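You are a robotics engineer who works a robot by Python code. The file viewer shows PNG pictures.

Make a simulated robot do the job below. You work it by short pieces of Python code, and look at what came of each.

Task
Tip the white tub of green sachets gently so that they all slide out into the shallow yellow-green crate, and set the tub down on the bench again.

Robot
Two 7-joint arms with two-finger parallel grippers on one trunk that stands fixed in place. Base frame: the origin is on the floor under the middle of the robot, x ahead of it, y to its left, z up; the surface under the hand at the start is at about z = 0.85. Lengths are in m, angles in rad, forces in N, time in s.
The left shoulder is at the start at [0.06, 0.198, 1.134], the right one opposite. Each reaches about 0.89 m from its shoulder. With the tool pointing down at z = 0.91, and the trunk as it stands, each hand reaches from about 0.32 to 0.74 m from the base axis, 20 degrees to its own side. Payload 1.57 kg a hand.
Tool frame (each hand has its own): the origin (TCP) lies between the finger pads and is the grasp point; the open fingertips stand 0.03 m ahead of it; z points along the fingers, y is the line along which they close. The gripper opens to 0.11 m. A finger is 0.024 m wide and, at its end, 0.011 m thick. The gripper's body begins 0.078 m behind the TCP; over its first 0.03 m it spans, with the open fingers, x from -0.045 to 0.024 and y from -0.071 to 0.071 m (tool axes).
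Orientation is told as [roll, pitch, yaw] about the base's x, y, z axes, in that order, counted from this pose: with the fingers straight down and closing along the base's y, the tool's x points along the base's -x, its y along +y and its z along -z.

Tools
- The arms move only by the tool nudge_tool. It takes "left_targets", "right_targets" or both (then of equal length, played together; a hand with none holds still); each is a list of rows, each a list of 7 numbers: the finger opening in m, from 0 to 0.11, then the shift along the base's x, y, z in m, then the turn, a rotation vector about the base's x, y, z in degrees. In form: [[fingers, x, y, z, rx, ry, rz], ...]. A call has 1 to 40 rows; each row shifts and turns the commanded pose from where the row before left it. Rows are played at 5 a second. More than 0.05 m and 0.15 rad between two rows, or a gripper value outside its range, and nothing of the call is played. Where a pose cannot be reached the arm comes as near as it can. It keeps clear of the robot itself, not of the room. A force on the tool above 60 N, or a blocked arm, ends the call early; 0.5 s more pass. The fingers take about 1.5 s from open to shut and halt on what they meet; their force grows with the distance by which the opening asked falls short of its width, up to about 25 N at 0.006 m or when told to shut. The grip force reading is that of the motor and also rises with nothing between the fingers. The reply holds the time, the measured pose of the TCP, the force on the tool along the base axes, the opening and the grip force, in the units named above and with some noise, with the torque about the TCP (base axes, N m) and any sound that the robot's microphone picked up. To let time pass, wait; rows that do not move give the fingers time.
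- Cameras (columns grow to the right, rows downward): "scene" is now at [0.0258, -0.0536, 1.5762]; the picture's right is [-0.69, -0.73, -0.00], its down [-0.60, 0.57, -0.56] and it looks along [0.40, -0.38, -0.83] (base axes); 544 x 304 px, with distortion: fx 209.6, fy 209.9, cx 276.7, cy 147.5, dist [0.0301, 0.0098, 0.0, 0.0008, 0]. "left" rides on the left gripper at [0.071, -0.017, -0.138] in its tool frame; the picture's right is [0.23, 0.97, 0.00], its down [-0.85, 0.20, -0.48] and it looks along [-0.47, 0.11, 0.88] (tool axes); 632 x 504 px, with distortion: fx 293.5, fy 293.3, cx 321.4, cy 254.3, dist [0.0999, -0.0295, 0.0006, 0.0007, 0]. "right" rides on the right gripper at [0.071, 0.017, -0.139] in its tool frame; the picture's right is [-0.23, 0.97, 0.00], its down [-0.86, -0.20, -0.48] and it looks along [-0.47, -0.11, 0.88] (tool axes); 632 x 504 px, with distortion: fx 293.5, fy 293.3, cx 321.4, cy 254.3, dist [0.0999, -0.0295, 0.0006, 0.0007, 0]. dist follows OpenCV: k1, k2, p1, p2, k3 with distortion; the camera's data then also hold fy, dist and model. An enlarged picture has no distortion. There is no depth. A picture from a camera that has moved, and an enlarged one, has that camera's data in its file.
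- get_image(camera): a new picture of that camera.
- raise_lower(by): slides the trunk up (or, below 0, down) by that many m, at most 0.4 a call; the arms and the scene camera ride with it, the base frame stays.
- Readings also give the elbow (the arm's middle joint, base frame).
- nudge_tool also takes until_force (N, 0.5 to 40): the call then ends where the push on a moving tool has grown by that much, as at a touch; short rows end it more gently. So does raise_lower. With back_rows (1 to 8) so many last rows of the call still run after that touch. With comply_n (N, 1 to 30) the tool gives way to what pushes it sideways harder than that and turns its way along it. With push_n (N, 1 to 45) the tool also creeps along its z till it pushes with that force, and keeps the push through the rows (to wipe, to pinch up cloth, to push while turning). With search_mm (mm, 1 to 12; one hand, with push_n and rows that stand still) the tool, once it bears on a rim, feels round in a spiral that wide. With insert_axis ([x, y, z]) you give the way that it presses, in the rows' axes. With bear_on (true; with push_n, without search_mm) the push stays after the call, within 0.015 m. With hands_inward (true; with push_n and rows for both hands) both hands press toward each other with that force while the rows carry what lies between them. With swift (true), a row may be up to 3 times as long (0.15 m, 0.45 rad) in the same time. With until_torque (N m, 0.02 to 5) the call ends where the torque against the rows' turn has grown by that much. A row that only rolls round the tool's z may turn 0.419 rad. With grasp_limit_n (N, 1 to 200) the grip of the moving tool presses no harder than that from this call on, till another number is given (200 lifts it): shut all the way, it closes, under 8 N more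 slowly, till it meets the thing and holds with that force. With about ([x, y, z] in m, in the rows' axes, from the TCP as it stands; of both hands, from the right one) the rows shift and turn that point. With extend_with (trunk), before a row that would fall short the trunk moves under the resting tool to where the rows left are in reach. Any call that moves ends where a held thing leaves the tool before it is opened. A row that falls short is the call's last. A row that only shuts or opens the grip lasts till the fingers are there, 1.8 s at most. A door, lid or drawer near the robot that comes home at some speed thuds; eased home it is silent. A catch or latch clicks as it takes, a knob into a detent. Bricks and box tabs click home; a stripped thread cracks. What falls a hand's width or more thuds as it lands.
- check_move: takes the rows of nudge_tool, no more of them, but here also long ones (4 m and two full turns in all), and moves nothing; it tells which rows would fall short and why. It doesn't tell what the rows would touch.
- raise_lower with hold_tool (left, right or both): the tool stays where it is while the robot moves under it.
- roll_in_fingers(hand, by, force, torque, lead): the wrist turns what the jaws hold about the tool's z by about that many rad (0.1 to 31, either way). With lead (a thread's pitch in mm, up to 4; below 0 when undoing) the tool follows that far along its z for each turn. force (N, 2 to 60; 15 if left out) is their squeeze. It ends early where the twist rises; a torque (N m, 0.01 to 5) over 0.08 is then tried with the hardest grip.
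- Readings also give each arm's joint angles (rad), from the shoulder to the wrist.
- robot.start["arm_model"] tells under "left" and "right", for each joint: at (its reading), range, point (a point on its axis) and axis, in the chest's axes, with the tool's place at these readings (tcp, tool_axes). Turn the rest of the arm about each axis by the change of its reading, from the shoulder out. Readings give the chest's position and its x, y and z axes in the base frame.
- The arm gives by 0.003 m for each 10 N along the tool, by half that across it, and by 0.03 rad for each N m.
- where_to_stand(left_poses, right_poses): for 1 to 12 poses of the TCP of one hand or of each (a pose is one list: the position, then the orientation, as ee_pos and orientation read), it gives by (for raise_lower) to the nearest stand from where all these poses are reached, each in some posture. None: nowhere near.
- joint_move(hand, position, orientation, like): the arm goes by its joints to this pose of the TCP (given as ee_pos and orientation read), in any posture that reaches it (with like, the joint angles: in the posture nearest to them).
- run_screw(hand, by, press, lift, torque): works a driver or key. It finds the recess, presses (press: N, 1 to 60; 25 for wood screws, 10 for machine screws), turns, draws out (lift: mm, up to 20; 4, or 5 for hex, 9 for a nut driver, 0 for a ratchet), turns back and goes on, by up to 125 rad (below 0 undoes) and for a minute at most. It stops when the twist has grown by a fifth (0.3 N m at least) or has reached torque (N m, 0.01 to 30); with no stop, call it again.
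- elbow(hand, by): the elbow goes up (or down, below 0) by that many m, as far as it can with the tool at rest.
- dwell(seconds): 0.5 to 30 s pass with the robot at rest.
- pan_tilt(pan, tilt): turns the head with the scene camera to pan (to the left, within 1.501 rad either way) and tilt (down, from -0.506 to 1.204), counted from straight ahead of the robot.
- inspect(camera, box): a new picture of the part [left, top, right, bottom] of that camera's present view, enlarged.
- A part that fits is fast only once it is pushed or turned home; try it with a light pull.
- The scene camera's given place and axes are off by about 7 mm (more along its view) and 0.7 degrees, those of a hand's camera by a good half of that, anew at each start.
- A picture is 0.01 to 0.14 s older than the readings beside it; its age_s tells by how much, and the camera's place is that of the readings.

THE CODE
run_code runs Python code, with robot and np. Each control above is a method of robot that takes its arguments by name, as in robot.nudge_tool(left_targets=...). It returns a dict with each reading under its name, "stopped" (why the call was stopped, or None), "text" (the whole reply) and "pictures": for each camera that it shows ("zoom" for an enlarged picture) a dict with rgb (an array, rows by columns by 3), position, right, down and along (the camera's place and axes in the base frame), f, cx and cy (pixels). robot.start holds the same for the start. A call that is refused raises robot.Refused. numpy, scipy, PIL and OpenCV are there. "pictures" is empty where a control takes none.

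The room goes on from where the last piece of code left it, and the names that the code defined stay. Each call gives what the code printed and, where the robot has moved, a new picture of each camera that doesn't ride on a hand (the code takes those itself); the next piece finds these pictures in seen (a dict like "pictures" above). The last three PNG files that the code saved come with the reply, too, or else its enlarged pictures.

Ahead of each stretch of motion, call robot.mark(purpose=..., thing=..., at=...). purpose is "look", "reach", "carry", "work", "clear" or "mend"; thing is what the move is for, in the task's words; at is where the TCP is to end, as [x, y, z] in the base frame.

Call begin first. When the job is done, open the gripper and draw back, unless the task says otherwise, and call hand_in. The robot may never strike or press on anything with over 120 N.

Request:
begin()

```text
The code runs in /workdir/runs/start0.
time_s: 0.0
left_ee_pos: [0.3907, -0.0058, 1.1705]
left_orientation: [-0.001, -0.001, -0.001]
left_contact_force: [-0.1, 0.9, 0.1]
left_moment: [-0.03, 0.0, -0.03]
left_width: 0.1101
left_gripper_force: 0.1
left_joint angles: [-1.236, 0.307, -0.621, 1.703, -0.108, 1.393, 0.649]
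left_elbow: [0.1194, 0.195, 1.4401]
right_ee_pos: [0.1875, -0.5787, 1.1691]
right_orientation: [0.002, -0.001, 0.0]
right_contact_force: [-0.3, 0.1, -0.3]
right_moment: [-0.01, 0.02, 0.03]
right_width: 0.11
right_gripper_force: 0.0
right_joint angles: [1.548, -0.255, 0.326, 1.662, -0.038, 1.393, -1.216]
right_elbow: [0.0695, -0.2624, 1.4377]
trunk travel left (down, up): [-0.582, 0.008]
chest position: [0.0009, -0.0011, 1.1343]
chest axes: [[1.0, 0.0002, -0.0007], [-0.0002, 1.0, 0.0011], [0.0007, -0.0011, 1.0]]
head pan, tilt: [-0.759, 0.979]
at 0 s; pictures: scene
```

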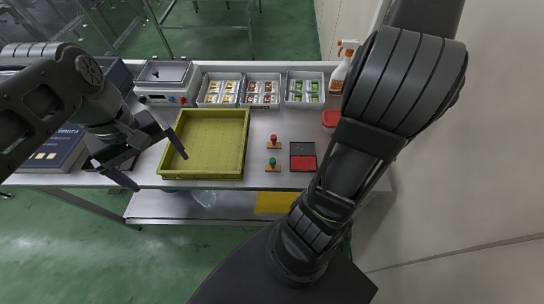

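```python
from PIL import Image
import json
print(robot.start.keys())
print(robot.start['arm_model'])
def sv(p,name,s=1):
    im=Image.fromarray(p['rgb']); 
    if s!=1: im=im.resize((int(im.width*s),int(im.height*s)),Image.LANCZOS)
    im.save(name)
P={}
for c in ['scene','left','right']:
    r=robot.get_image(camera=c); P[c]=r['pictures'][c]; sv(P[c],c+'.png',2 if c=='scene' else 1.5)
    print({k:v for k,v in P[c].items() if k!='rgb'})
```

```text
dict_keys(['stopped', 'text', 'time_s', 'left_ee_pos', 'left_orientation', 'left_contact_force', 'left_moment', 'left_width', 'left_gripper_force', 'left_joint angles', 'left_elbow', 'right_ee_pos', 'right_orientation', 'right_contact_force', 'right_moment', 'right_width', 'right_gripper_force', 'right_joint angles', 'right_elbow', 'trunk travel left (down, up)', 'chest position', 'chest axes', 'head pan, tilt', 'pictures', 'arm_model'])
{'left': {'at': [-1.23517, 0.30665, -0.62116, 1.70274, -0.10856, 1.39295, 0.64856], 'range': [[-2.25147, 2.25147], [-1.46608, 2.05949], [-2.56563, 2.56563], [0.03491, 2.56563], [-2.86234, 2.86234], [-1.41372, 1.41372], [-3.00197, 3.00197]], 'point': [[0.0594, 0.1445, -0.1504], [0.0593, 0.1997, 0.0001], [0.0684, 0.2052, 0.0918], [0.1187, 0.1969, 0.3044], [0.2102, 0.1325, 0.321], [0.389, -0.003, 0.2813], [0.3892, -0.0031, 0.2113]], 'axis': [[-0.0006, 0.3439, 0.939], [0.9443, 0.3093, -0.1127], [-0.0988, -0.0602, -0.9933], [0.5851, 0.8039, -0.1069], [-0.7849, 0.5945, 0.1744], [0.6038, 0.7972, -0.0002], [-0.0018, 0.0017, 1.0]], 'slides': [False, False, False, False, False, False, False], 'tcp': [0.3895, -0.0034, 0.0383], 'tool_axes': [[-1.0, -0.0004, -0.0018], [-0.0004, 1.0, -0.0017], [0.0018, -0.0017, -1.0]]}, 'right': {'at': [1.54741, -0.25464, 0.32673, 1.66103, -0.03875, 1.39295, -1.21632], 'range':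 [[-2.25147, 2.25147], [-1.46608, 2.05949], [-2.56563, 2.56563], [0.03491, 2.56563], [-2.86234, 2.86234], [-1.41372, 1.41372], [-3.00197, 3.00197]], 'point': [[0.0594, -0.1424, -0.1501], [0.0593, -0.1972, 0.0005], [0.0586, -0.2059, 0.0925], [0.0696, -0.26, 0.304], [0.1071, -0.3654, 0.3207], [0.1849, -0.5757, 0.2806], [0.185, -0.5758, 0.2106]], 'axis': [[0.0006, 0.3419, -0.9398], [0.9997, 0.022, 0.0087], [-0.0065, -0.0942, 0.9955], [0.9395, 0.3403, 0.0384], [0.3416, -0.9233, -0.1757], [0.9379, 0.347, 0.0002], [0.0006, -0.001, -1.0]], 'slides': [False, False, False, False, False, False, False], 'tcp': [0.1851, -0.5759, 0.0376], 'tool_axes': [[-1.0, 0.0001, -0.0006], [0.0001, 1.0, -0.001], [0.0006, -0.001, -1.0]]}}
{'position': array([ 0.0258, -0.0536,  1.5762]), 'right': array([-6.879e-01, -7.258e-01, -3.000e-04]), 'down': array([-0.6031,  0.5719, -0.556 ]), 'along': array([ 0.4037, -0.3823, -0.8312]), 'f': 209.6, 'cx': 276.7, 'cy': 147.5, 'fy': 209.9, 'dist': array([0.0301, 0.0098, 0.    , 0.0008, 0.    ]), 'model': 'radial', 'age_s': 0.052}
{'position': array([ 0.3201, -0.0221,  1.3096]), 'right': array([-2.278e-01,  9.737e-01,  1.000e-04]), 'down': array([0.8549, 0.1999, 0.4788]), 'along': array([ 0.4662,  0.1092, -0.8779]), 'f': 293.5, 'cx': 321.4, 'cy': 254.3, 'fy': 293.3, 'dist': array([ 0.0999, -0.0295,  0.0006,  0.0007,  0.    ]), 'model': 'radial', 'age_s': 0.034}
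{'position': array([ 0.1152, -0.5634,  1.3069]), 'right': array([0.2268, 0.974 , 0.0011]), 'down': array([ 0.8553, -0.1998,  0.4781]), 'along': array([ 0.4659, -0.1076, -0.8783]), 'f': 293.5, 'cx': 321.4, 'cy': 254.3, 'fy': 293.3, 'dist': array([ 0.0999, -0.0295,  0.0006,  0.0007,  0.    ]), 'model': 'radial', 'age_s': 0.041}
at 0 s; pictures: scene.png, left.png, right.png
```

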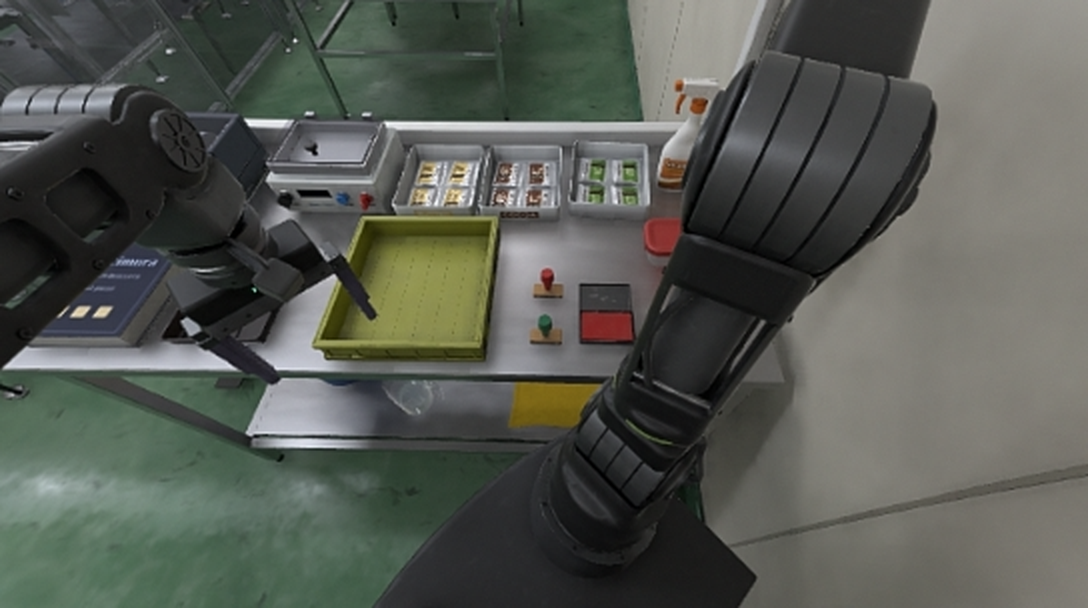

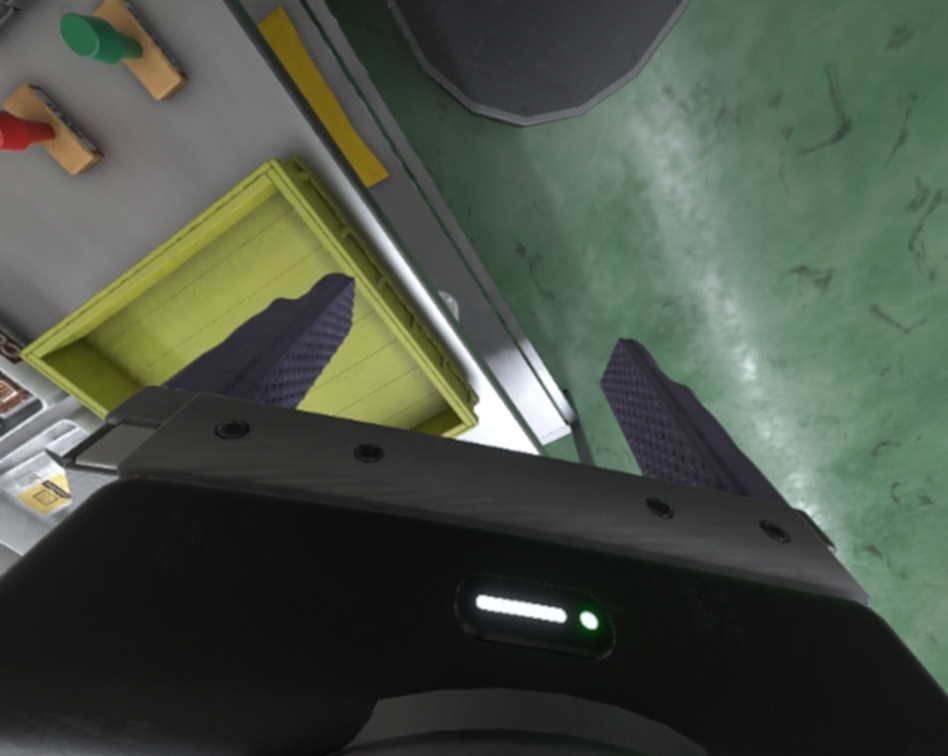

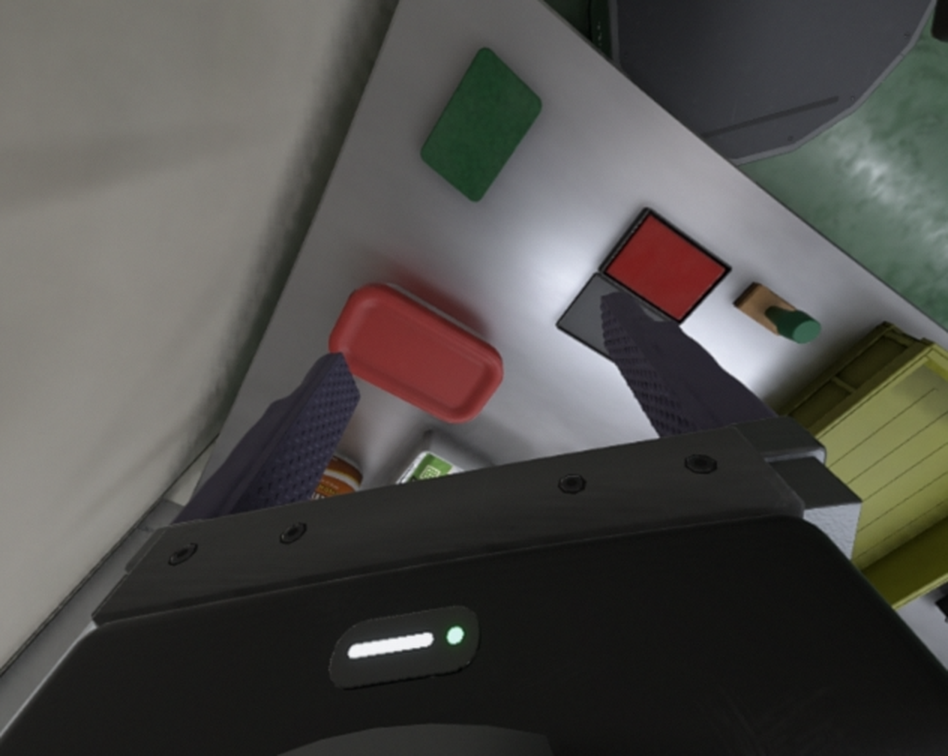

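```python
Z={}
for n,b in [('a',[270,55,350,120]),('b',[140,50,360,195]),('c',[310,25,400,145])]:
    r=robot.inspect(camera='scene',box=b); Z[n]=r['pictures']['zoom']; sv(Z[n],'z'+n+'.png')
    print(Z[n]['rgb'].shape,{k:v for k,v in Z[n].items() if k!='rgb'})
```

```text
(307, 544, 3) {'position': array([ 0.0258, -0.0536,  1.5762]), 'right': array([-6.879e-01, -7.258e-01, -3.000e-04]), 'down': array([-0.6031,  0.5719, -0.556 ]), 'along': array([ 0.4037, -0.3823, -0.8312]), 'f': 998.4, 'cx': 114.3, 'cy': 437.3, 'age_s': 0.052}
(307, 544, 3) {'position': array([ 0.0258, -0.0536,  1.5762]), 'right': array([-6.879e-01, -7.258e-01, -3.000e-04]), 'down': array([-0.6031,  0.5719, -0.556 ]), 'along': array([ 0.4037, -0.3823, -0.8312]), 'f': 447.2, 'cx': 327.6, 'cy': 206.1, 'age_s': 0.052}
(307, 544, 3) {'position': array([ 0.0258, -0.0536,  1.5762]), 'right': array([-6.879e-01, -7.258e-01, -3.000e-04]), 'down': array([-0.6031,  0.5719, -0.556 ]), 'along': array([ 0.4037, -0.3823, -0.8312]), 'f': 544.2, 'cx': 71.2, 'cy': 313.6, 'age_s': 0.052}
at 0 s; pictures: za.png, zb.png, zc.png
```

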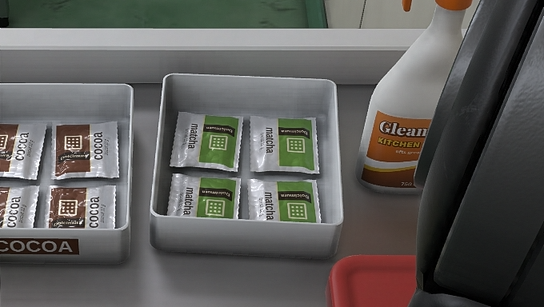

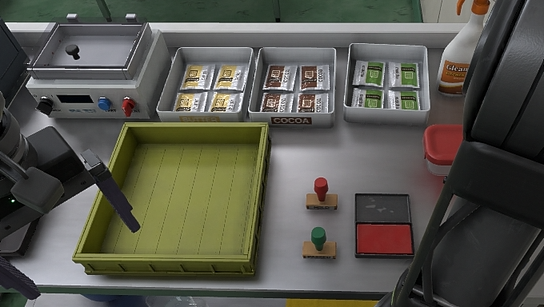

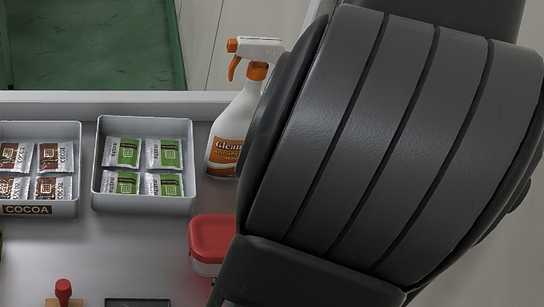

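```python
import cv2
def ray(p,u,v):
    if 'dist' in p:
        K=np.array([[p['f'],0,p['cx']],[0,p.get('fy',p['f']),p['cy']],[0,0,1.]])
        x,y=cv2.undistortPoints(np.array([[[u,v]]],float),K,np.array(p['dist']))[0,0]
    else:
        x=(u-p['cx'])/p['f']; y=(v-p['cy'])/p['f']
    d=p['along']+x*p['right']+y*p['down']; return d/np.linalg.norm(d)
def onz(p,u,v,z):
    d=ray(p,u,v); return p['position']+d*(z-p['position'][2])/d[2]
def proj(p,X):
    X=np.atleast_2d(X)-p['position']; c=np.stack([X@p['right'],X@p['down'],X@p['along']],1)
    K=np.array([[p['f'],0,p['cx']],[0,p.get('fy',p['f']),p['cy']],[0,0,1.]])
    return cv2.projectPoints(c,np.zeros(3),np.zeros(3),K,np.array(p.get('dist',np.zeros(5))))[0][:,0]
def tri(obs):
    A=np.zeros((3,3));b=np.zeros(3)
    for p,u,v in obs:
        d=ray(p,u,v);M=np.eye(3)-np.outer(d,d);A+=M;b+=M@p['position']
    X=np.linalg.solve(A,b)
    return X,[float(np.linalg.norm(np.cross(ray(p,u,v),X-p['position']))) for p,u,v in obs]
np.set_printoptions(precision=4,suppress=True)
for n,b in [('d',[280,66,330,114]),('e',[150,100,260,185])]:
    r=robot.inspect(camera='scene',box=b); Z[n]=r['pictures']['zoom']; sv(Z[n],'z'+n+'.png',2.5)
    print(Z[n]['f'])
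sv(P['right'],'right.png',2)
```

```text
1350.7
759.6
at 0 s; pictures: zd.png, ze.png, right.png
```

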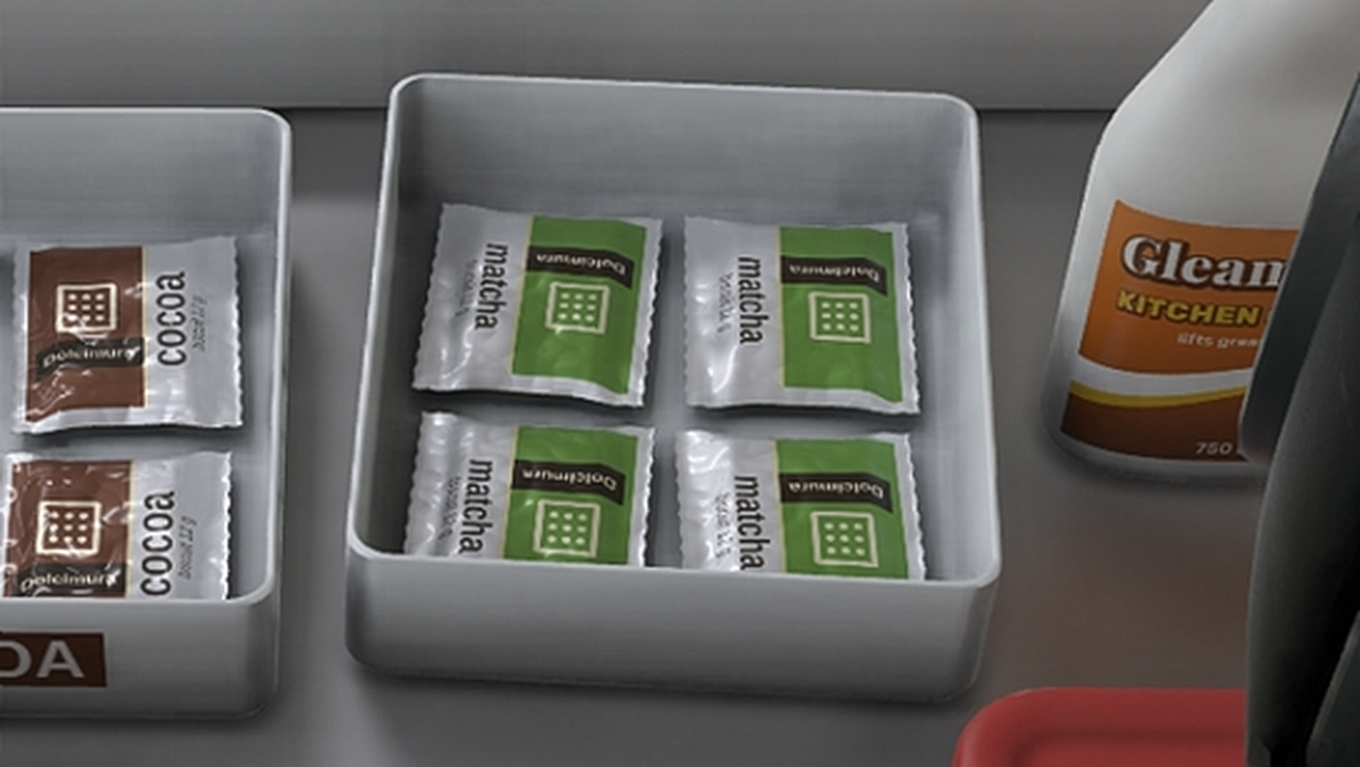

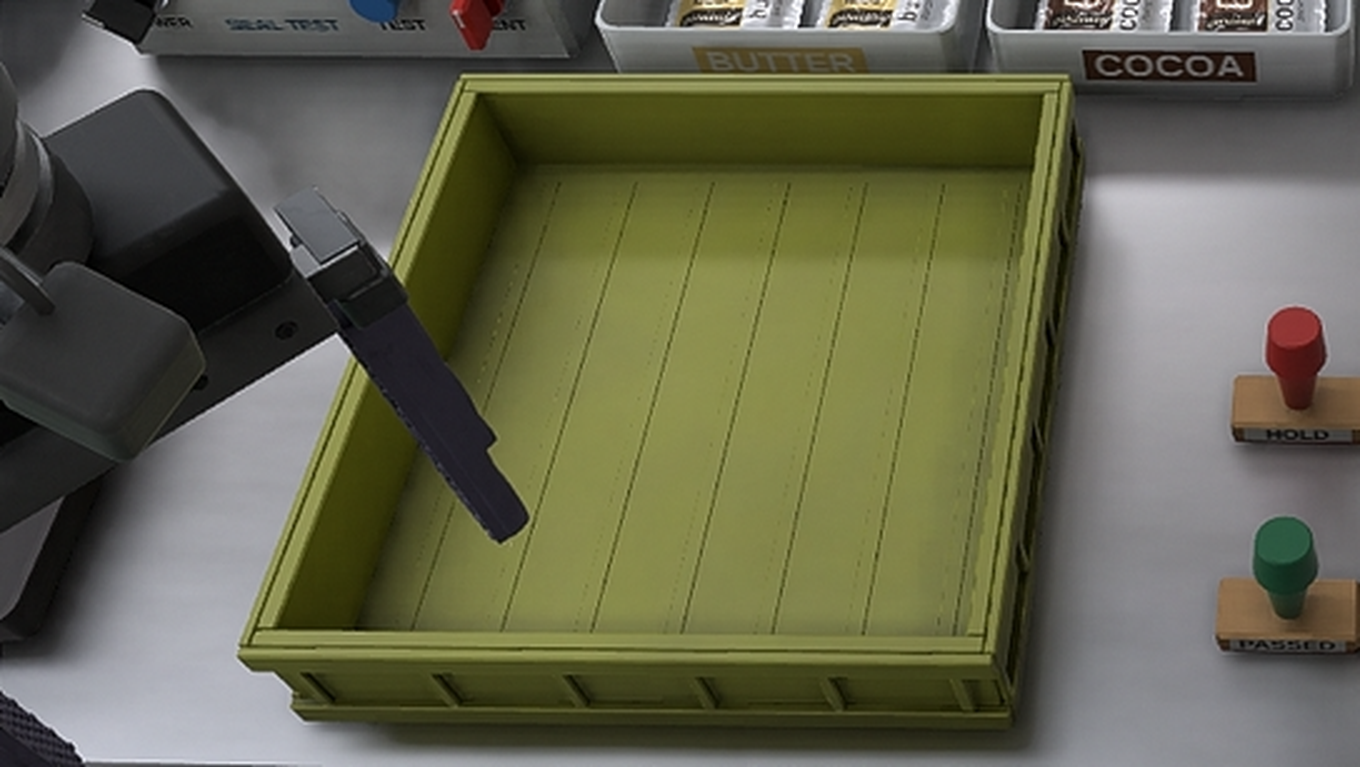

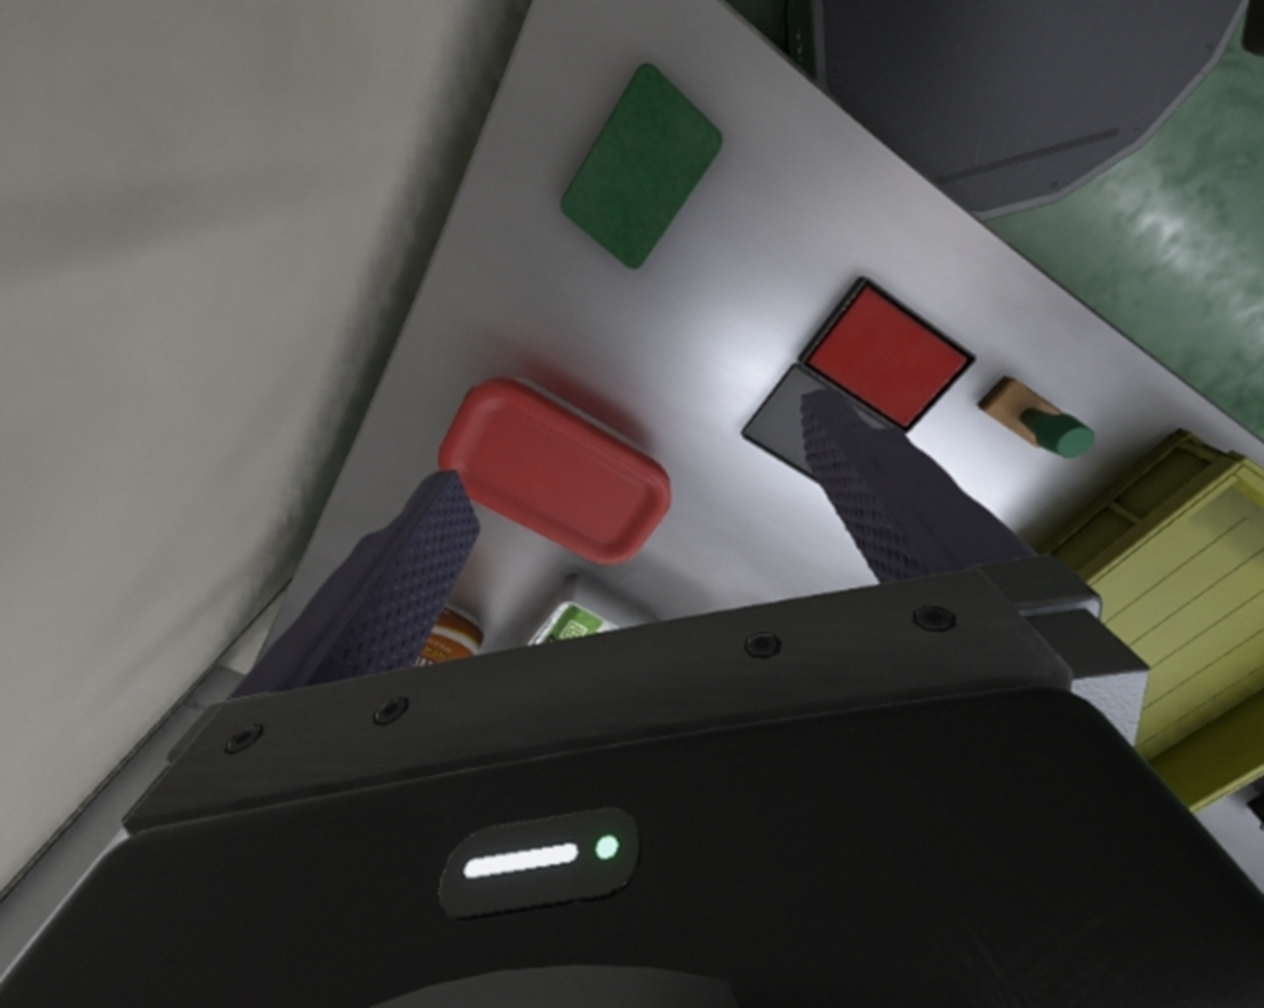

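```python
U=np.array([0.726,-0.688,0]);U/=np.linalg.norm(U);V=np.array([-U[1],U[0],0]);W=np.array([0,0,1.])
B=np.stack([U,V,W])
def b(X): return B@np.asarray(X)
def ib(X): return B.T@np.asarray(X)
d=Z['d'];e=Z['e'];R=P['right'];L=P['left'];S=P['scene']
def T(name,obs):
    X,er=tri(obs);print(name,X,b(X),np.round(er,4));return X
T('green stamp top',[(e,1283/2.5,540/2.5),(R,1075/2,441/2),(L,80/1.5,35/1.5)])
T('crate near right top',[(e,995/2.5,655/2.5),(R,1240/2,457/2),(L,272/1.5,160/1.5)])
T('crate near left top',[(e,240/2.5,650/2.5),(L,477/1.5,424/1.5)])
T('crate far right top',[(e,1071/2.5,77/2.5),(L,20/1.5,355/1.5)])
T('crate near right foot',[(e,1013/2.5,727/2.5),(R,1183/2,430/2),(L,297/1.5,157/1.5)])
T('tub near right top',[(d,992/2.5,580/2.5),(R,567/2,602/2)])
T('ink',[(Z['b'],356,254),(R,975/2,358/2)])
T('ink',[(Z['b'],411,194),(R,742/2,433/2)])
for z in [0.89,0.9,0.91]:
    print(z)
    for uv in [(392,72),(977,95),(1003,585),(345,555)]:
        print('  rim',b(onz(d,uv[0]/2.5,uv[1]/2.5,z)))
for uv in [(345,672),(978,703),(350,107),(1050,112)]: print('foot',b(onz(d,uv[0]/2.5,uv[1]/2.5,.85)))
for uv in [(293,110),(275,603)]: print('cocoa',b(onz(d,uv[0]/2.5,uv[1]/2.5,.9)))
for uv in [(1045,430),(1130,478),(1240,480)]: print('bottle',b(onz(d,uv[0]/2.5,uv[1]/2.5,.85)))
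for uv in [(461,75),(1071,77),(995,655),(240,650)]: print('crate',b(onz(e,uv[0]/2.5,uv[1]/2.5,.915)))
print(b(robot.start['right_ee_pos']),b(robot.start['left_ee_pos']),b([.06,-.198,1.134]),b([.06,.198,1.134]))
```

```text
green stamp top [ 0.3313 -0.3091  0.9085] [0.4531 0.0036 0.9085] [0.0093 0.0098 0.004 ]
crate near right top [ 0.3784 -0.1919  0.8944] [0.4066 0.121  0.8944] [0.0108 0.0097 0.0063]
crate near left top [0.6378 0.0375 0.8254] [0.4372 0.4659 0.8254] [0.0089 0.0089]
crate far right top [ 0.6299 -0.4421  0.8614] [0.7613 0.1124 0.8614] [0.0067 0.0067]
crate near right foot [ 0.3767 -0.1893  0.841 ] [0.4036 0.1217 0.841 ] [0.0131 0.0119 0.005 ]
tub near right top [ 0.3906 -0.6918  0.9056] [ 0.7594 -0.2335  0.9056] [0.009 0.009]
ink [ 0.274  -0.3509  0.8593] [ 0.4403 -0.0662  0.8593] [0.01 0.01]
ink [ 0.2919 -0.5241  0.8608] [ 0.5723 -0.1797  0.8608] [0.0098 0.0098]
0.89
  rim [ 0.9943 -0.075   0.89  ]
  rim [ 0.9824 -0.2627  0.89  ]
  rim [ 0.7614 -0.2428  0.89  ]
  rim [ 0.7736 -0.0554  0.89  ]
0.9
  rim [ 0.9806 -0.0742  0.9   ]
  rim [ 0.9689 -0.2592  0.9   ]
  rim [ 0.7511 -0.2395  0.9   ]
  rim [ 0.7631 -0.0549  0.9   ]
0.91
  rim [ 0.9669 -0.0734  0.91  ]
  rim [ 0.9554 -0.2557  0.91  ]
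  rim [ 0.7408 -0.2363  0.91  ]
  rim [ 0.7526 -0.0544  0.91  ]
foot [ 0.7665 -0.0564  0.85  ]
foot [ 0.7539 -0.2421  0.85  ]
foot [ 1.0301 -0.0634  0.85  ]
foot [ 1.0273 -0.3004  0.85  ]
cocoa [ 0.9615 -0.0424  0.9   ]
cocoa [ 0.7441 -0.0349  0.9   ]
bottle [ 0.8706 -0.2775  0.85  ]
bottle [ 0.849  -0.3009  0.85  ]
bottle [ 0.8481 -0.3348  0.85  ]
crate [0.7017 0.3917 0.915 ]
crate [0.7003 0.0996 0.915 ]
crate [0.3923 0.1064 0.915 ]
crate [0.3945 0.4    0.915 ]
[ 0.5342 -0.2911  1.1691] [0.2876 0.2645 1.1705] [ 0.1797 -0.1024  1.134 ] [-0.0926  0.185   1.134 ]
at 0 s; pictures: none, as the robot has not moved
```

```python
from scipy.spatial.transform import Rotation as Ro, Slerp
Rx=lambda a:Ro.from_euler('x',a,degrees=True).as_matrix()
Ry=lambda a:Ro.from_euler('y',a,degrees=True).as_matrix()
Rz=lambda a:Ro.from_euler('z',a,degrees=True).as_matrix()
R0=np.diag([-1.,1,-1])
def pose_of(r,h='right'):
    return b(r[h+'_ee_pos']), B@Ro.from_euler('xyz',r[h+'_orientation']).as_matrix()@R0
def rows_from(p0,poses,w):
    out=[];p,Rm=p0
    ws=np.broadcast_to(w,len(poses))
    for (q,Q),ww in zip(poses,ws):
        out.append([float(ww),*map(float,ib(q-p)),*map(float,ib(Ro.from_matrix(Q@Rm.T).as_rotvec(degrees=True)))]);p,Rm=q,Q
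    return out
cur=pose_of(robot.start)
TL,TW,TH=0.217,0.185,0.053
def grip(s,al,cam,off=0.0):
    Rd=np.stack([np.array([0,cam,0.]),np.array([cam,0,0.]),np.array([0,0,-1.])],1)
    return np.array([0,s*off,-0.005]),Rx(-s*al)@Rd
def tool(tub,g): return tub[0]+tub[1]@g[0],tub[1]@g[1]
def tubpose(s,th,psi,c,zlow):
    # c: (u,v) of the middle of the low bottom edge; zlow: lowest point
    Q=Rz(psi)@Rx(s*th); k=np.array([TL/2,-s*TW/2,-TH]); l=np.array([TL/2,-s*TW/2,0])
    o=np.array([c[0],c[1],0])-Q@k; o[2]=zlow-min((Q@k)[2],(Q@l)[2]); return o,Q
tub0=(np.array([0.757,-0.147,0.903]),Rz(-4.4))
def cand(s,al,cam,psi,off=0.01):
    g=grip(s,al,cam,off);G=tool(tub0,g)
    ps=[(G[0]+[0,0,.1],G[1]),G,(G[0]+[0,0,.1],G[1])]
    C=np.array([0.55,0.25]);dr=(Rz(psi)@[0,-s,0])[:2]
    for th,k,z in [(0,.08,.94),(20,.03,.92),(40,-.02,.895),(60,-.06,.885),(80,-.08,.88),(100,-.08,.88),(115,-.08,.885),(130,-.08,.9),(140,-.08,.92)]:
        ps.append(tool(tubpose(s,th,psi,C+dr*k,z),g))
    return ps
for a in [(1,35,1,0),(1,35,1,15),(1,35,-1,0),(-1,35,-1,90),(-1,35,-1,75)]:
    ps=cand(*a)
    try: r=robot.check_move(right_targets=rows_from(cur,ps,0.04));print(a,r['text'])
    except robot.Refused as ex: print(a,ex)
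```

```text
(1, 35, 1, 0) right hand would fall short: row 4, 5, 6 (row 4: joint 6 at its end (1 is at the shoulder); short by 0.181 m and 0.017 rad; another posture of the arm reaches the last pose; with extend_with the robot looks for a place from which the rows are in reach)
(1, 35, 1, 15) right hand would fall short: row 4, 5 (row 4: the arm would meet the other arm; short by 0.074 m and 0.052 rad; another posture of the arm reaches the last pose; with extend_with the robot looks for a place from which the rows are in reach)
(1, 35, -1, 0) right hand would fall short: row 4, 5 (row 4: the arm would meet the other arm; short by 0.179 m and 0.017 rad; another posture of the arm reaches the last pose; with extend_with the robot looks for a place from which the rows are in reach)
(-1, 35, -1, 90) right hand would fall short: row 4, 5, 11, 12 (row 4: joint 6 at its end (1 is at the shoulder); short by 0.27 m and 1.274 rad; another posture of the arm reaches the last pose; with extend_with the robot looks for a place from which the rows are in reach)
(-1, 35, -1, 75) right hand would fall short: row 4, 9, 10, 11, 12 (row 4: joint 6 at its end (1 is at the shoulder); short by 0.112 m and 0.419 rad; another posture of the arm reaches the last pose; with extend_with the robot looks for a place from which the rows are in reach)
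at 0 s; pictures: scene
```

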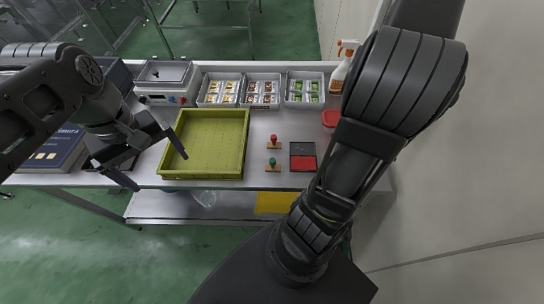

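```python
from scipy.optimize import least_squares
AM=robot.start['arm_model'];CP=np.array(robot.start['chest position']);CA=np.array(robot.start['chest axes']).T
def fk(q,h='right'):
    m=AM[h];Rm=np.eye(3);t=np.zeros(3);pts=[]
    for i in range(7):
        a=np.array(m['axis'][i]);a=a/np.linalg.norm(a);p=np.array(m['point'][i])
        pts.append(Rm@p+t)
        Q=Ro.from_rotvec(a*(q[i]-m['at'][i])).as_matrix()
        t=t+Rm@(p-Q@p);Rm=Rm@Q
    f=lambda x:b(CP+CA@x)
    return f(Rm@m['tcp']+t),B@CA@Rm@np.array(m['tool_axes']).T,np.array([f(x) for x in pts])
lim=np.array(AM['right']['range'])
def ik(pose,q0,h='right',wr=0.01):
    def f(q):
        p,Rm,_=fk(q,h);return np.r_[(p-pose[0])*10,Ro.from_matrix(Rm@pose[1].T).as_rotvec()*2,wr*(q-q0)]
    r=least_squares(f,np.clip(q0,lim[:,0]+1e-3,lim[:,1]-1e-3),bounds=(lim[:,0],lim[:,1]));return r.x,np.linalg.norm(r.fun[:6])/10
def interp(a,c,n):
    s=Slerp([0,1],Ro.from_matrix([a[1],c[1]]));return [(a[0]+(c[0]-a[0])*t,s(t).as_matrix()) for t in np.arange(1,n+1)/n]
def sim(ps,q,p0):
    for p in ps:
        for x in interp(p0,p,3): q,er=ik(x,q)
        p0=p;pts=fk(q)[2];print(np.round(p[0],3),np.round(q,2),round(er,3),'el',np.round(pts[3],2),'wr',np.round(pts[5],2))
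    return q
print(fk(np.array(robot.start['left_joint angles']),'left')[2])
q0=np.array(robot.start['right_joint angles'])
print(fk(q0)[2])
for a in [(1,35,1,15),(1,25,1,10)]:
    print(a);sim(cand(*a),q0,cur)
for uv in [(530,5),(290,590),(716,2),(1262,440)]: print(b(onz(R,uv[0]/2,uv[1]/2,.85)))
for uv in [(490,375),(680,475),(615,575),(430,470)]: print('redbox',b(onz(R,uv[0]/2,uv[1]/2,.91)))
T('red',[(Z['b'],427,128),(R,620/2,562/2)])
```

```text
[[-0.0551  0.1456  0.984 ]
 [-0.0929  0.1855  1.1346]
 [-0.09    0.1957  1.2263]
 [-0.0475  0.2241  1.4388]
 [ 0.0633  0.2402  1.4553]
 [ 0.2862  0.2647  1.4152]
 [ 0.2863  0.2648  1.3452]]
[[ 0.1423 -0.0626  0.984 ]
 [ 0.1801 -0.1025  1.1345]
 [ 0.1857 -0.1093  1.2265]
 [ 0.2311 -0.141   1.438 ]
 [ 0.3308 -0.1918  1.4545]
 [ 0.5318 -0.2912  1.4139]
 [ 0.5318 -0.2911  1.3439]]
(1, 35, 1, 15)
[ 0.758 -0.137  0.998] [ 2.25 -0.31  1.57  1.99 -0.68  0.69  2.12] 0.145 el [ 0.28 -0.08  1.43] wr [ 0.57 -0.05  1.26]
[ 0.758 -0.137  0.898] [ 0.66  0.92  0.18  1.   -1.04  1.41  2.23] 0.0 el [ 0.48 -0.1   1.23] wr [0.77 0.   1.1 ]
[ 0.758 -0.137  0.998] [ 0.33  0.79 -0.39  0.99 -0.61  1.41  1.99] 0.0 el [ 0.45 -0.06  1.28] wr [0.77 0.   1.2 ]
[0.439 0.244 0.988] [-0.96  1.08 -0.9   1.45 -0.01  1.41  2.3 ] 0.003 el [0.21 0.14 1.33] wr [0.4  0.38 1.19]
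[0.432 0.27  1.   ] [-0.97  0.86 -0.88  1.58  0.1   1.21  2.25] 0.0 el [0.22 0.09 1.37] wr [0.42 0.33 1.23]
[0.428 0.287 0.998] [-0.92  0.65 -0.83  1.79  0.23  0.91  2.12] 0.0 el [0.24 0.04 1.4 ] wr [0.43 0.27 1.24]
[0.427 0.289 0.998] [-0.72  0.43 -0.69  2.    0.48  0.65  1.78] 0.0 el [ 0.28 -0.02  1.42] wr [0.45 0.19 1.22]
[0.432 0.271 0.989] [-0.32  0.33 -0.48  2.18  1.07  0.62  1.  ] 0.0 el [ 0.32 -0.07  1.41] wr [0.48 0.1  1.16]
[0.441 0.236 0.982] [-0.01  0.43 -0.45  2.24  1.43  1.    0.43] 0.0 el [ 0.37 -0.07  1.38] wr [0.5  0.02 1.08]
[0.447 0.215 0.98 ] [ 0.19  0.59 -0.41  2.2   1.49  1.33  0.23] 0.0 el [ 0.41 -0.06  1.34] wr [ 0.51 -0.02  1.02]
[0.451 0.2   0.982] [ 0.66  0.73 -0.01  2.1   1.35  1.41  0.14] 0.0 el [ 0.45 -0.13  1.28] wr [ 0.51 -0.03  0.96]
[0.453 0.194 0.99 ] [0.94 0.86 0.26 2.04 1.23 1.41 0.14] 0.0 el [ 0.47 -0.17  1.23] wr [ 0.51 -0.03  0.93]
(1, 25, 1, 10)
[ 0.758 -0.137  0.998] [ 0.58  0.69  0.02  1.03 -0.74  1.41  2.02] 0.0 el [ 0.45 -0.11  1.29] wr [ 0.77 -0.03  1.22]
[ 0.758 -0.137  0.898] [ 0.62  0.83  0.    1.07 -0.76  1.24  2.1 ] 0.0 el [ 0.47 -0.11  1.25] wr [ 0.77 -0.03  1.12]
[ 0.758 -0.137  0.998] [ 0.58  0.69  0.02  1.03 -0.74  1.41  2.02] 0.0 el [ 0.45 -0.11  1.29] wr [ 0.77 -0.03  1.22]
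[0.439 0.253 0.988] [-0.47  0.77 -0.16  1.49 -0.46  1.41  2.72] 0.0 el [0.32 0.07 1.35] wr [0.42 0.35 1.21]
[0.434 0.28  1.   ] [-0.39  0.58 -0.1   1.66 -0.37  1.11  2.67] 0.0 el [0.32 0.01 1.38] wr [0.43 0.3  1.24]
[0.431 0.298 0.998] [-0.24  0.42 -0.03  1.88 -0.22  0.74  2.5 ] 0.0 el [ 0.33 -0.04  1.4 ] wr [0.44 0.24 1.23]
[0.431 0.3   0.998] [0.15 0.33 0.23 2.09 0.19 0.41 2.  ] 0.0 el [ 0.35 -0.09  1.39] wr [0.46 0.16 1.2 ]
[0.434 0.281 0.989] [1.06 0.55 0.98 2.25 0.61 0.22 1.24] 0.0 el [ 0.41 -0.18  1.32] wr [0.47 0.08 1.13]
[0.441 0.246 0.982] [1.5  1.01 1.16 2.28 0.51 0.28 0.9 ] 0.0 el [ 0.42 -0.29  1.19] wr [0.48 0.01 1.04]
[0.444 0.224 0.98 ] [1.63 1.26 1.12 2.21 0.45 0.48 0.74] 0.0 el [ 0.4  -0.32  1.11] wr [ 0.49 -0.01  0.98]
[0.447 0.209 0.982] [1.68 1.47 1.06 2.1  0.41 0.71 0.63] 0.0 el [ 0.38 -0.32  1.04] wr [ 0.49 -0.02  0.92]
[0.448 0.202 0.99 ] [1.68 1.6  1.05 2.02 0.41 0.85 0.59] 0.0 el [ 0.37 -0.31  1.  ] wr [ 0.49 -0.01  0.89]
[ 0.4303 -0.4294  0.85  ]
[ 0.9247 -0.4425  0.85  ]
[ 0.3744 -0.3367  0.85  ]
[0.3883 0.183  0.85  ]
redbox [ 0.6206 -0.3619  0.91  ]
redbox [ 0.6188 -0.2106  0.91  ]
redbox [ 0.7224 -0.2085  0.91  ]
redbox [ 0.7084 -0.3714  0.91  ]
red [ 0.3549 -0.6373  0.917 ] [ 0.696  -0.2184  0.917 ] [0.0087 0.0087]
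at 0 s; pictures: none, as the robot has not moved
```

```python
TH=0.05
tub0=(np.array([0.759,-0.144,0.902]),Rz(-4.4))
AL=30
g=grip(1,AL,1,0.02);G=tool(tub0,g)
pre=(G[0]-0.11*G[1][:,2],G[1])
def pourkeys(psi=5):
    C=np.array([0.55,0.25]);dr=(Rz(psi)@[0,-1,0])[:2]
    return [tubpose(1,th,psi,C+dr*k,z) for th,k,z in [(0,.12,.945),(20,.06,.925),(40,0,.90),(60,-.04,.89),(80,-.065,.885),(100,-.07,.885),(115,-.07,.895),(130,-.07,.92),(140,-.07,.95)]]
ps=[pre,G,(G[0]+[0,0,.09],G[1])]+[tool(t,g) for t in pourkeys()]
rr=rows_from(cur,ps,0.03)
lr=[[0.11,0,0.15,0,0,0,0]]+[[0.11,0,0,0,0,0,0]]*(len(rr)-1)
print(robot.check_move(right_targets=rr)['text'])
print(robot.check_move(right_targets=rr,left_targets=lr)['text'])
qq=q0
for x in interp(cur,pre,15): qq,er=ik(x,qq)
sim(ps,qq,pre)
for uv in [(443,204),(663,220),(643,407),(413,388),(423,412),(678,432),(909,434)]: print('sachet',b(onz(d,uv[0]/2.5,uv[1]/2.5,.858)))
```

```text
right hand would fall short: row 1, 4, 5 (row 1: joint 6 at its end (1 is at the shoulder); short by 0.004 m and 0.035 rad; another posture of the arm reaches the last pose; with extend_with the robot looks for a place from which the rows are in reach)
right hand would fall short: row 1, 4 (row 1: joint 6 at its end (1 is at the shoulder); short by 0.004 m and 0.035 rad; another posture of the arm reaches the last pose; with extend_with the robot looks for a place from which the rows are in reach)
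[ 0.765 -0.069  0.992] [ 0.06  1.02 -0.99  0.86  0.    1.41  1.81] 0.002 el [0.44 0.02 1.25] wr [0.77 0.05 1.2 ]
[ 0.761 -0.124  0.897] [ 0.15  1.09 -0.96  1.    0.02  1.17  1.79] 0.0 el [0.46 0.01 1.23] wr [ 0.77 -0.    1.11]
[ 0.761 -0.124  0.987] [ 0.08  0.96 -1.01  0.98 -0.02  1.31  1.74] 0.0 el [ 0.44 -0.    1.27] wr [ 0.77 -0.    1.2 ]
[0.443 0.233 0.99 ] [-0.88  0.98 -0.84  1.47  0.    1.41  2.43] 0.0 el [0.23 0.12 1.34] wr [0.43 0.35 1.2 ]
[0.439 0.271 1.006] [-0.91  0.78 -0.83  1.6   0.1   1.17  2.4 ] 0.0 el [0.24 0.08 1.38] wr [0.44 0.31 1.25]
[0.437 0.298 1.007] [-0.87  0.58 -0.78  1.8   0.22  0.84  2.28] 0.0 el [0.26 0.02 1.41] wr [0.44 0.26 1.25]
[0.437 0.298 1.01 ] [-0.66  0.35 -0.61  2.05  0.49  0.52  1.91] 0.0 el [ 0.29 -0.04  1.42] wr [0.45 0.18 1.22]
[0.438 0.281 1.004] [-0.24  0.27 -0.36  2.27  1.36  0.5   0.85] 0.0 el [ 0.32 -0.09  1.41] wr [0.45 0.1  1.16]
[0.441 0.247 0.997] [ 0.01  0.38 -0.4   2.37  1.71  0.98  0.27] 0.0 el [ 0.36 -0.08  1.39] wr [0.46 0.02 1.08]
[0.444 0.222 0.999] [ 0.19  0.55 -0.38  2.34  1.71  1.36  0.09] 0.0 el [ 0.4  -0.07  1.35] wr [ 0.46 -0.02  1.02]
[0.445 0.204 1.009] [ 0.75  0.69  0.1   2.27  1.53  1.41 -0.03] 0.0 el [ 0.45 -0.14  1.29] wr [ 0.47 -0.03  0.97]
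[0.446 0.196 1.026] [ 1.01  0.81  0.35  2.22  1.4   1.41 -0.04] 0.0 el [ 0.46 -0.19  1.24] wr [ 0.47 -0.03  0.94]
sachet [ 0.9693 -0.0923  0.858 ]
sachet [ 0.9613 -0.1637  0.858 ]
sachet [ 0.8721 -0.151   0.858 ]
sachet [ 0.8808 -0.0797  0.858 ]
sachet [ 0.8698 -0.0825  0.858 ]
sachet [ 0.8608 -0.1611  0.858 ]
sachet [ 0.8598 -0.2324  0.858 ]
at 0 s; pictures: scene
```

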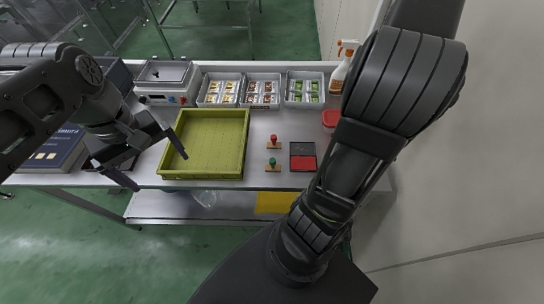

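```python
AL=27
g=grip(1,AL,1,0.02);G=tool(tub0,g)
pre=(G[0]-0.095*G[1][:,2],G[1])
def ease(n): 
    t=np.arange(1,n+1)/n; return t*t*(3-2*t)
def smooth(a,c,n):
    s=Slerp([0,1],Ro.from_matrix([a[1],c[1]]));return [(a[0]+(c[0]-a[0])*t,s(t).as_matrix()) for t in ease(n)]
def bez(pts,t):
    pts=[np.array(p,float) for p in pts]
    while len(pts)>1: pts=[p*(1-t)+q*t for p,q in zip(pts[:-1],pts[1:])]
    return pts[0]
yaw0=np.degrees(np.arctan2(cur[1][1,0],cur[1][0,0]))%360-90
Rd=grip(1,0,1)[1]
app=[]
for t in ease(28):
    app.append((bez([cur[0],pre[0]-0.09*G[1][:,2]+[-.03,-.03,0],pre[0]],t), Rz(-4.4)@Rx(-AL*t*t)@Rz((yaw0+4.4)*(1-t))@Rd))
ra=rows_from(cur,app,np.interp(np.arange(28),[0,6,22],[.11,.11,.03]))
A=np.array(ra);print(yaw0,np.linalg.norm(A[:,1:4],axis=1).max(),np.radians(np.linalg.norm(A[:,4:],axis=1).max()))
curL=pose_of(robot.start,'left')
la=rows_from(curL,smooth(curL,(curL[0]+b([0,.17,0]),curL[1]),28),.11)
ps=[G,(G[0]+[0,0,.09],G[1])]+[tool(t,g) for t in pourkeys()]
rr=rows_from(pre,ps,0.03)
print(robot.check_move(right_targets=ra+rr,left_targets=la+[[.11,0,0,0,0,0,0]]*len(rr))['text'])
print(robot.check_move(right_targets=ra+rr)['text'])
```

```text
133.4605970995654 0.023420790007422355 0.13138682746664715
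every row is in reach
right hand would fall short: row 31 (row 31: the arm would meet the other arm; short by 0.011 m and 0.0 rad; another posture of the arm reaches the last pose; with extend_with the robot looks for a place from which the rows are in reach)
at 0 s; pictures: scene
```

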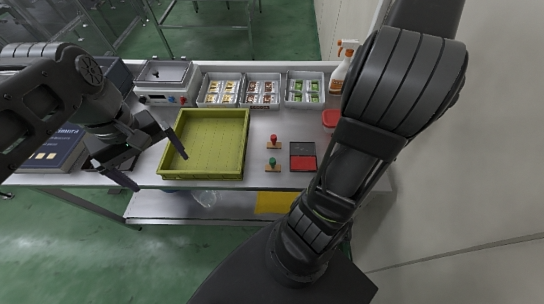

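```python
def pourkeys2(psi=5):
    C=np.array([0.555,0.25]);dr=(Rz(psi)@[0,-1,0])[:2]
    return [tubpose(1,th,psi,C+dr*k,z) for th,k,z in [(0,.19,.945),(20,.115,.93),(40,0.04,.905),(60,-.02,.89),(80,-.06,.885),(100,-.07,.885),(115,-.07,.895),(130,-.07,.92),(140,-.07,.95)]]
ps=[G,(G[0]+[0,0,.09],G[1])]+[tool(t,g) for t in pourkeys2()]
rr=rows_from(pre,ps,0.03)
for m in [0,.02,.04,.06]:
    l2=rows_from(curL,smooth(curL,(curL[0]+np.array([.85,-.5,0])*m,curL[1]),28),.11)
    print(m,robot.check_move(right_targets=ra+rr,left_targets=l2+[[.11,0,0,0,0,0,0]]*len(rr))['text'])
```

```text
0 every row is in reach
0.02 every row is in reach
0.04 right hand would fall short: row 31 (row 31: the arm would meet the other arm; short by 0.012 m and 0.0 rad; another posture of the arm reaches the last pose; with extend_with the robot looks for a place from which the rows are in reach)
0.06 right hand would fall short: row 31, 32 (row 31: the arm would meet the other arm; short by 0.036 m and 0.017 rad; another posture of the arm reaches the last pose; with extend_with the robot looks for a place from which the rows are in reach)
at 0 s; pictures: scene
```

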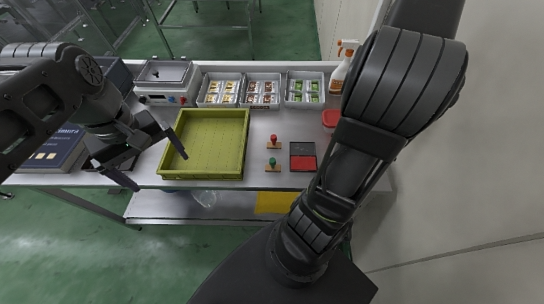

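```python
robot.mark(purpose='reach',thing='white tub of green sachets',at=ib(G[0]).tolist())
r=robot.nudge_tool(right_targets=ra);print(r['text']);cmd=pre
print(pose_of(r)[0],pre[0])
R1=robot.get_image(camera='right')['pictures']['right'];sv(R1,'r1.png',2)
```

```text
time_s: 6.6
left_ee_pos: [0.391, -0.0056, 1.1705]
left_orientation: [0.001, -0.001, -0.001]
left_contact_force: [0.1, -0.2, 0.1]
left_moment: [0.04, 0.0, -0.02]
left_width: 0.1101
left_gripper_force: 0.0
left_joint angles: [-1.237, 0.304, -0.621, 1.707, -0.11, 1.393, 0.651]
left_elbow: [0.1154, 0.1976, 1.4386]
right_ee_pos: [0.4962, -0.5832, 0.9824]
right_orientation: [-0.006, -0.468, -2.404]
right_contact_force: [0.3, -0.1, -0.4]
right_moment: [0.02, 0.03, -0.04]
right_width: 0.0304
right_gripper_force: 0.1
right_joint angles: [0.302, 0.824, -0.368, 0.937, -0.483, 1.407, 1.993]
right_elbow: [0.2922, -0.3423, 1.2757]
right joints allow a turn about the tool's z of: [1.047, -4.887]
trunk travel left (down, up): [-0.582, 0.008]
chest position: [0.0027, -0.0024, 1.1339]
chest axes: [[1.0, 0.0, -0.0017], [0.0, 1.0, 0.0011], [0.0017, -0.0011, 1.0]]
head pan, tilt: [-0.759, 0.979]
[ 0.7613 -0.082   0.9824] [ 0.7638 -0.0811  0.9816]
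at 7 s; pictures: scene, r1.png
```

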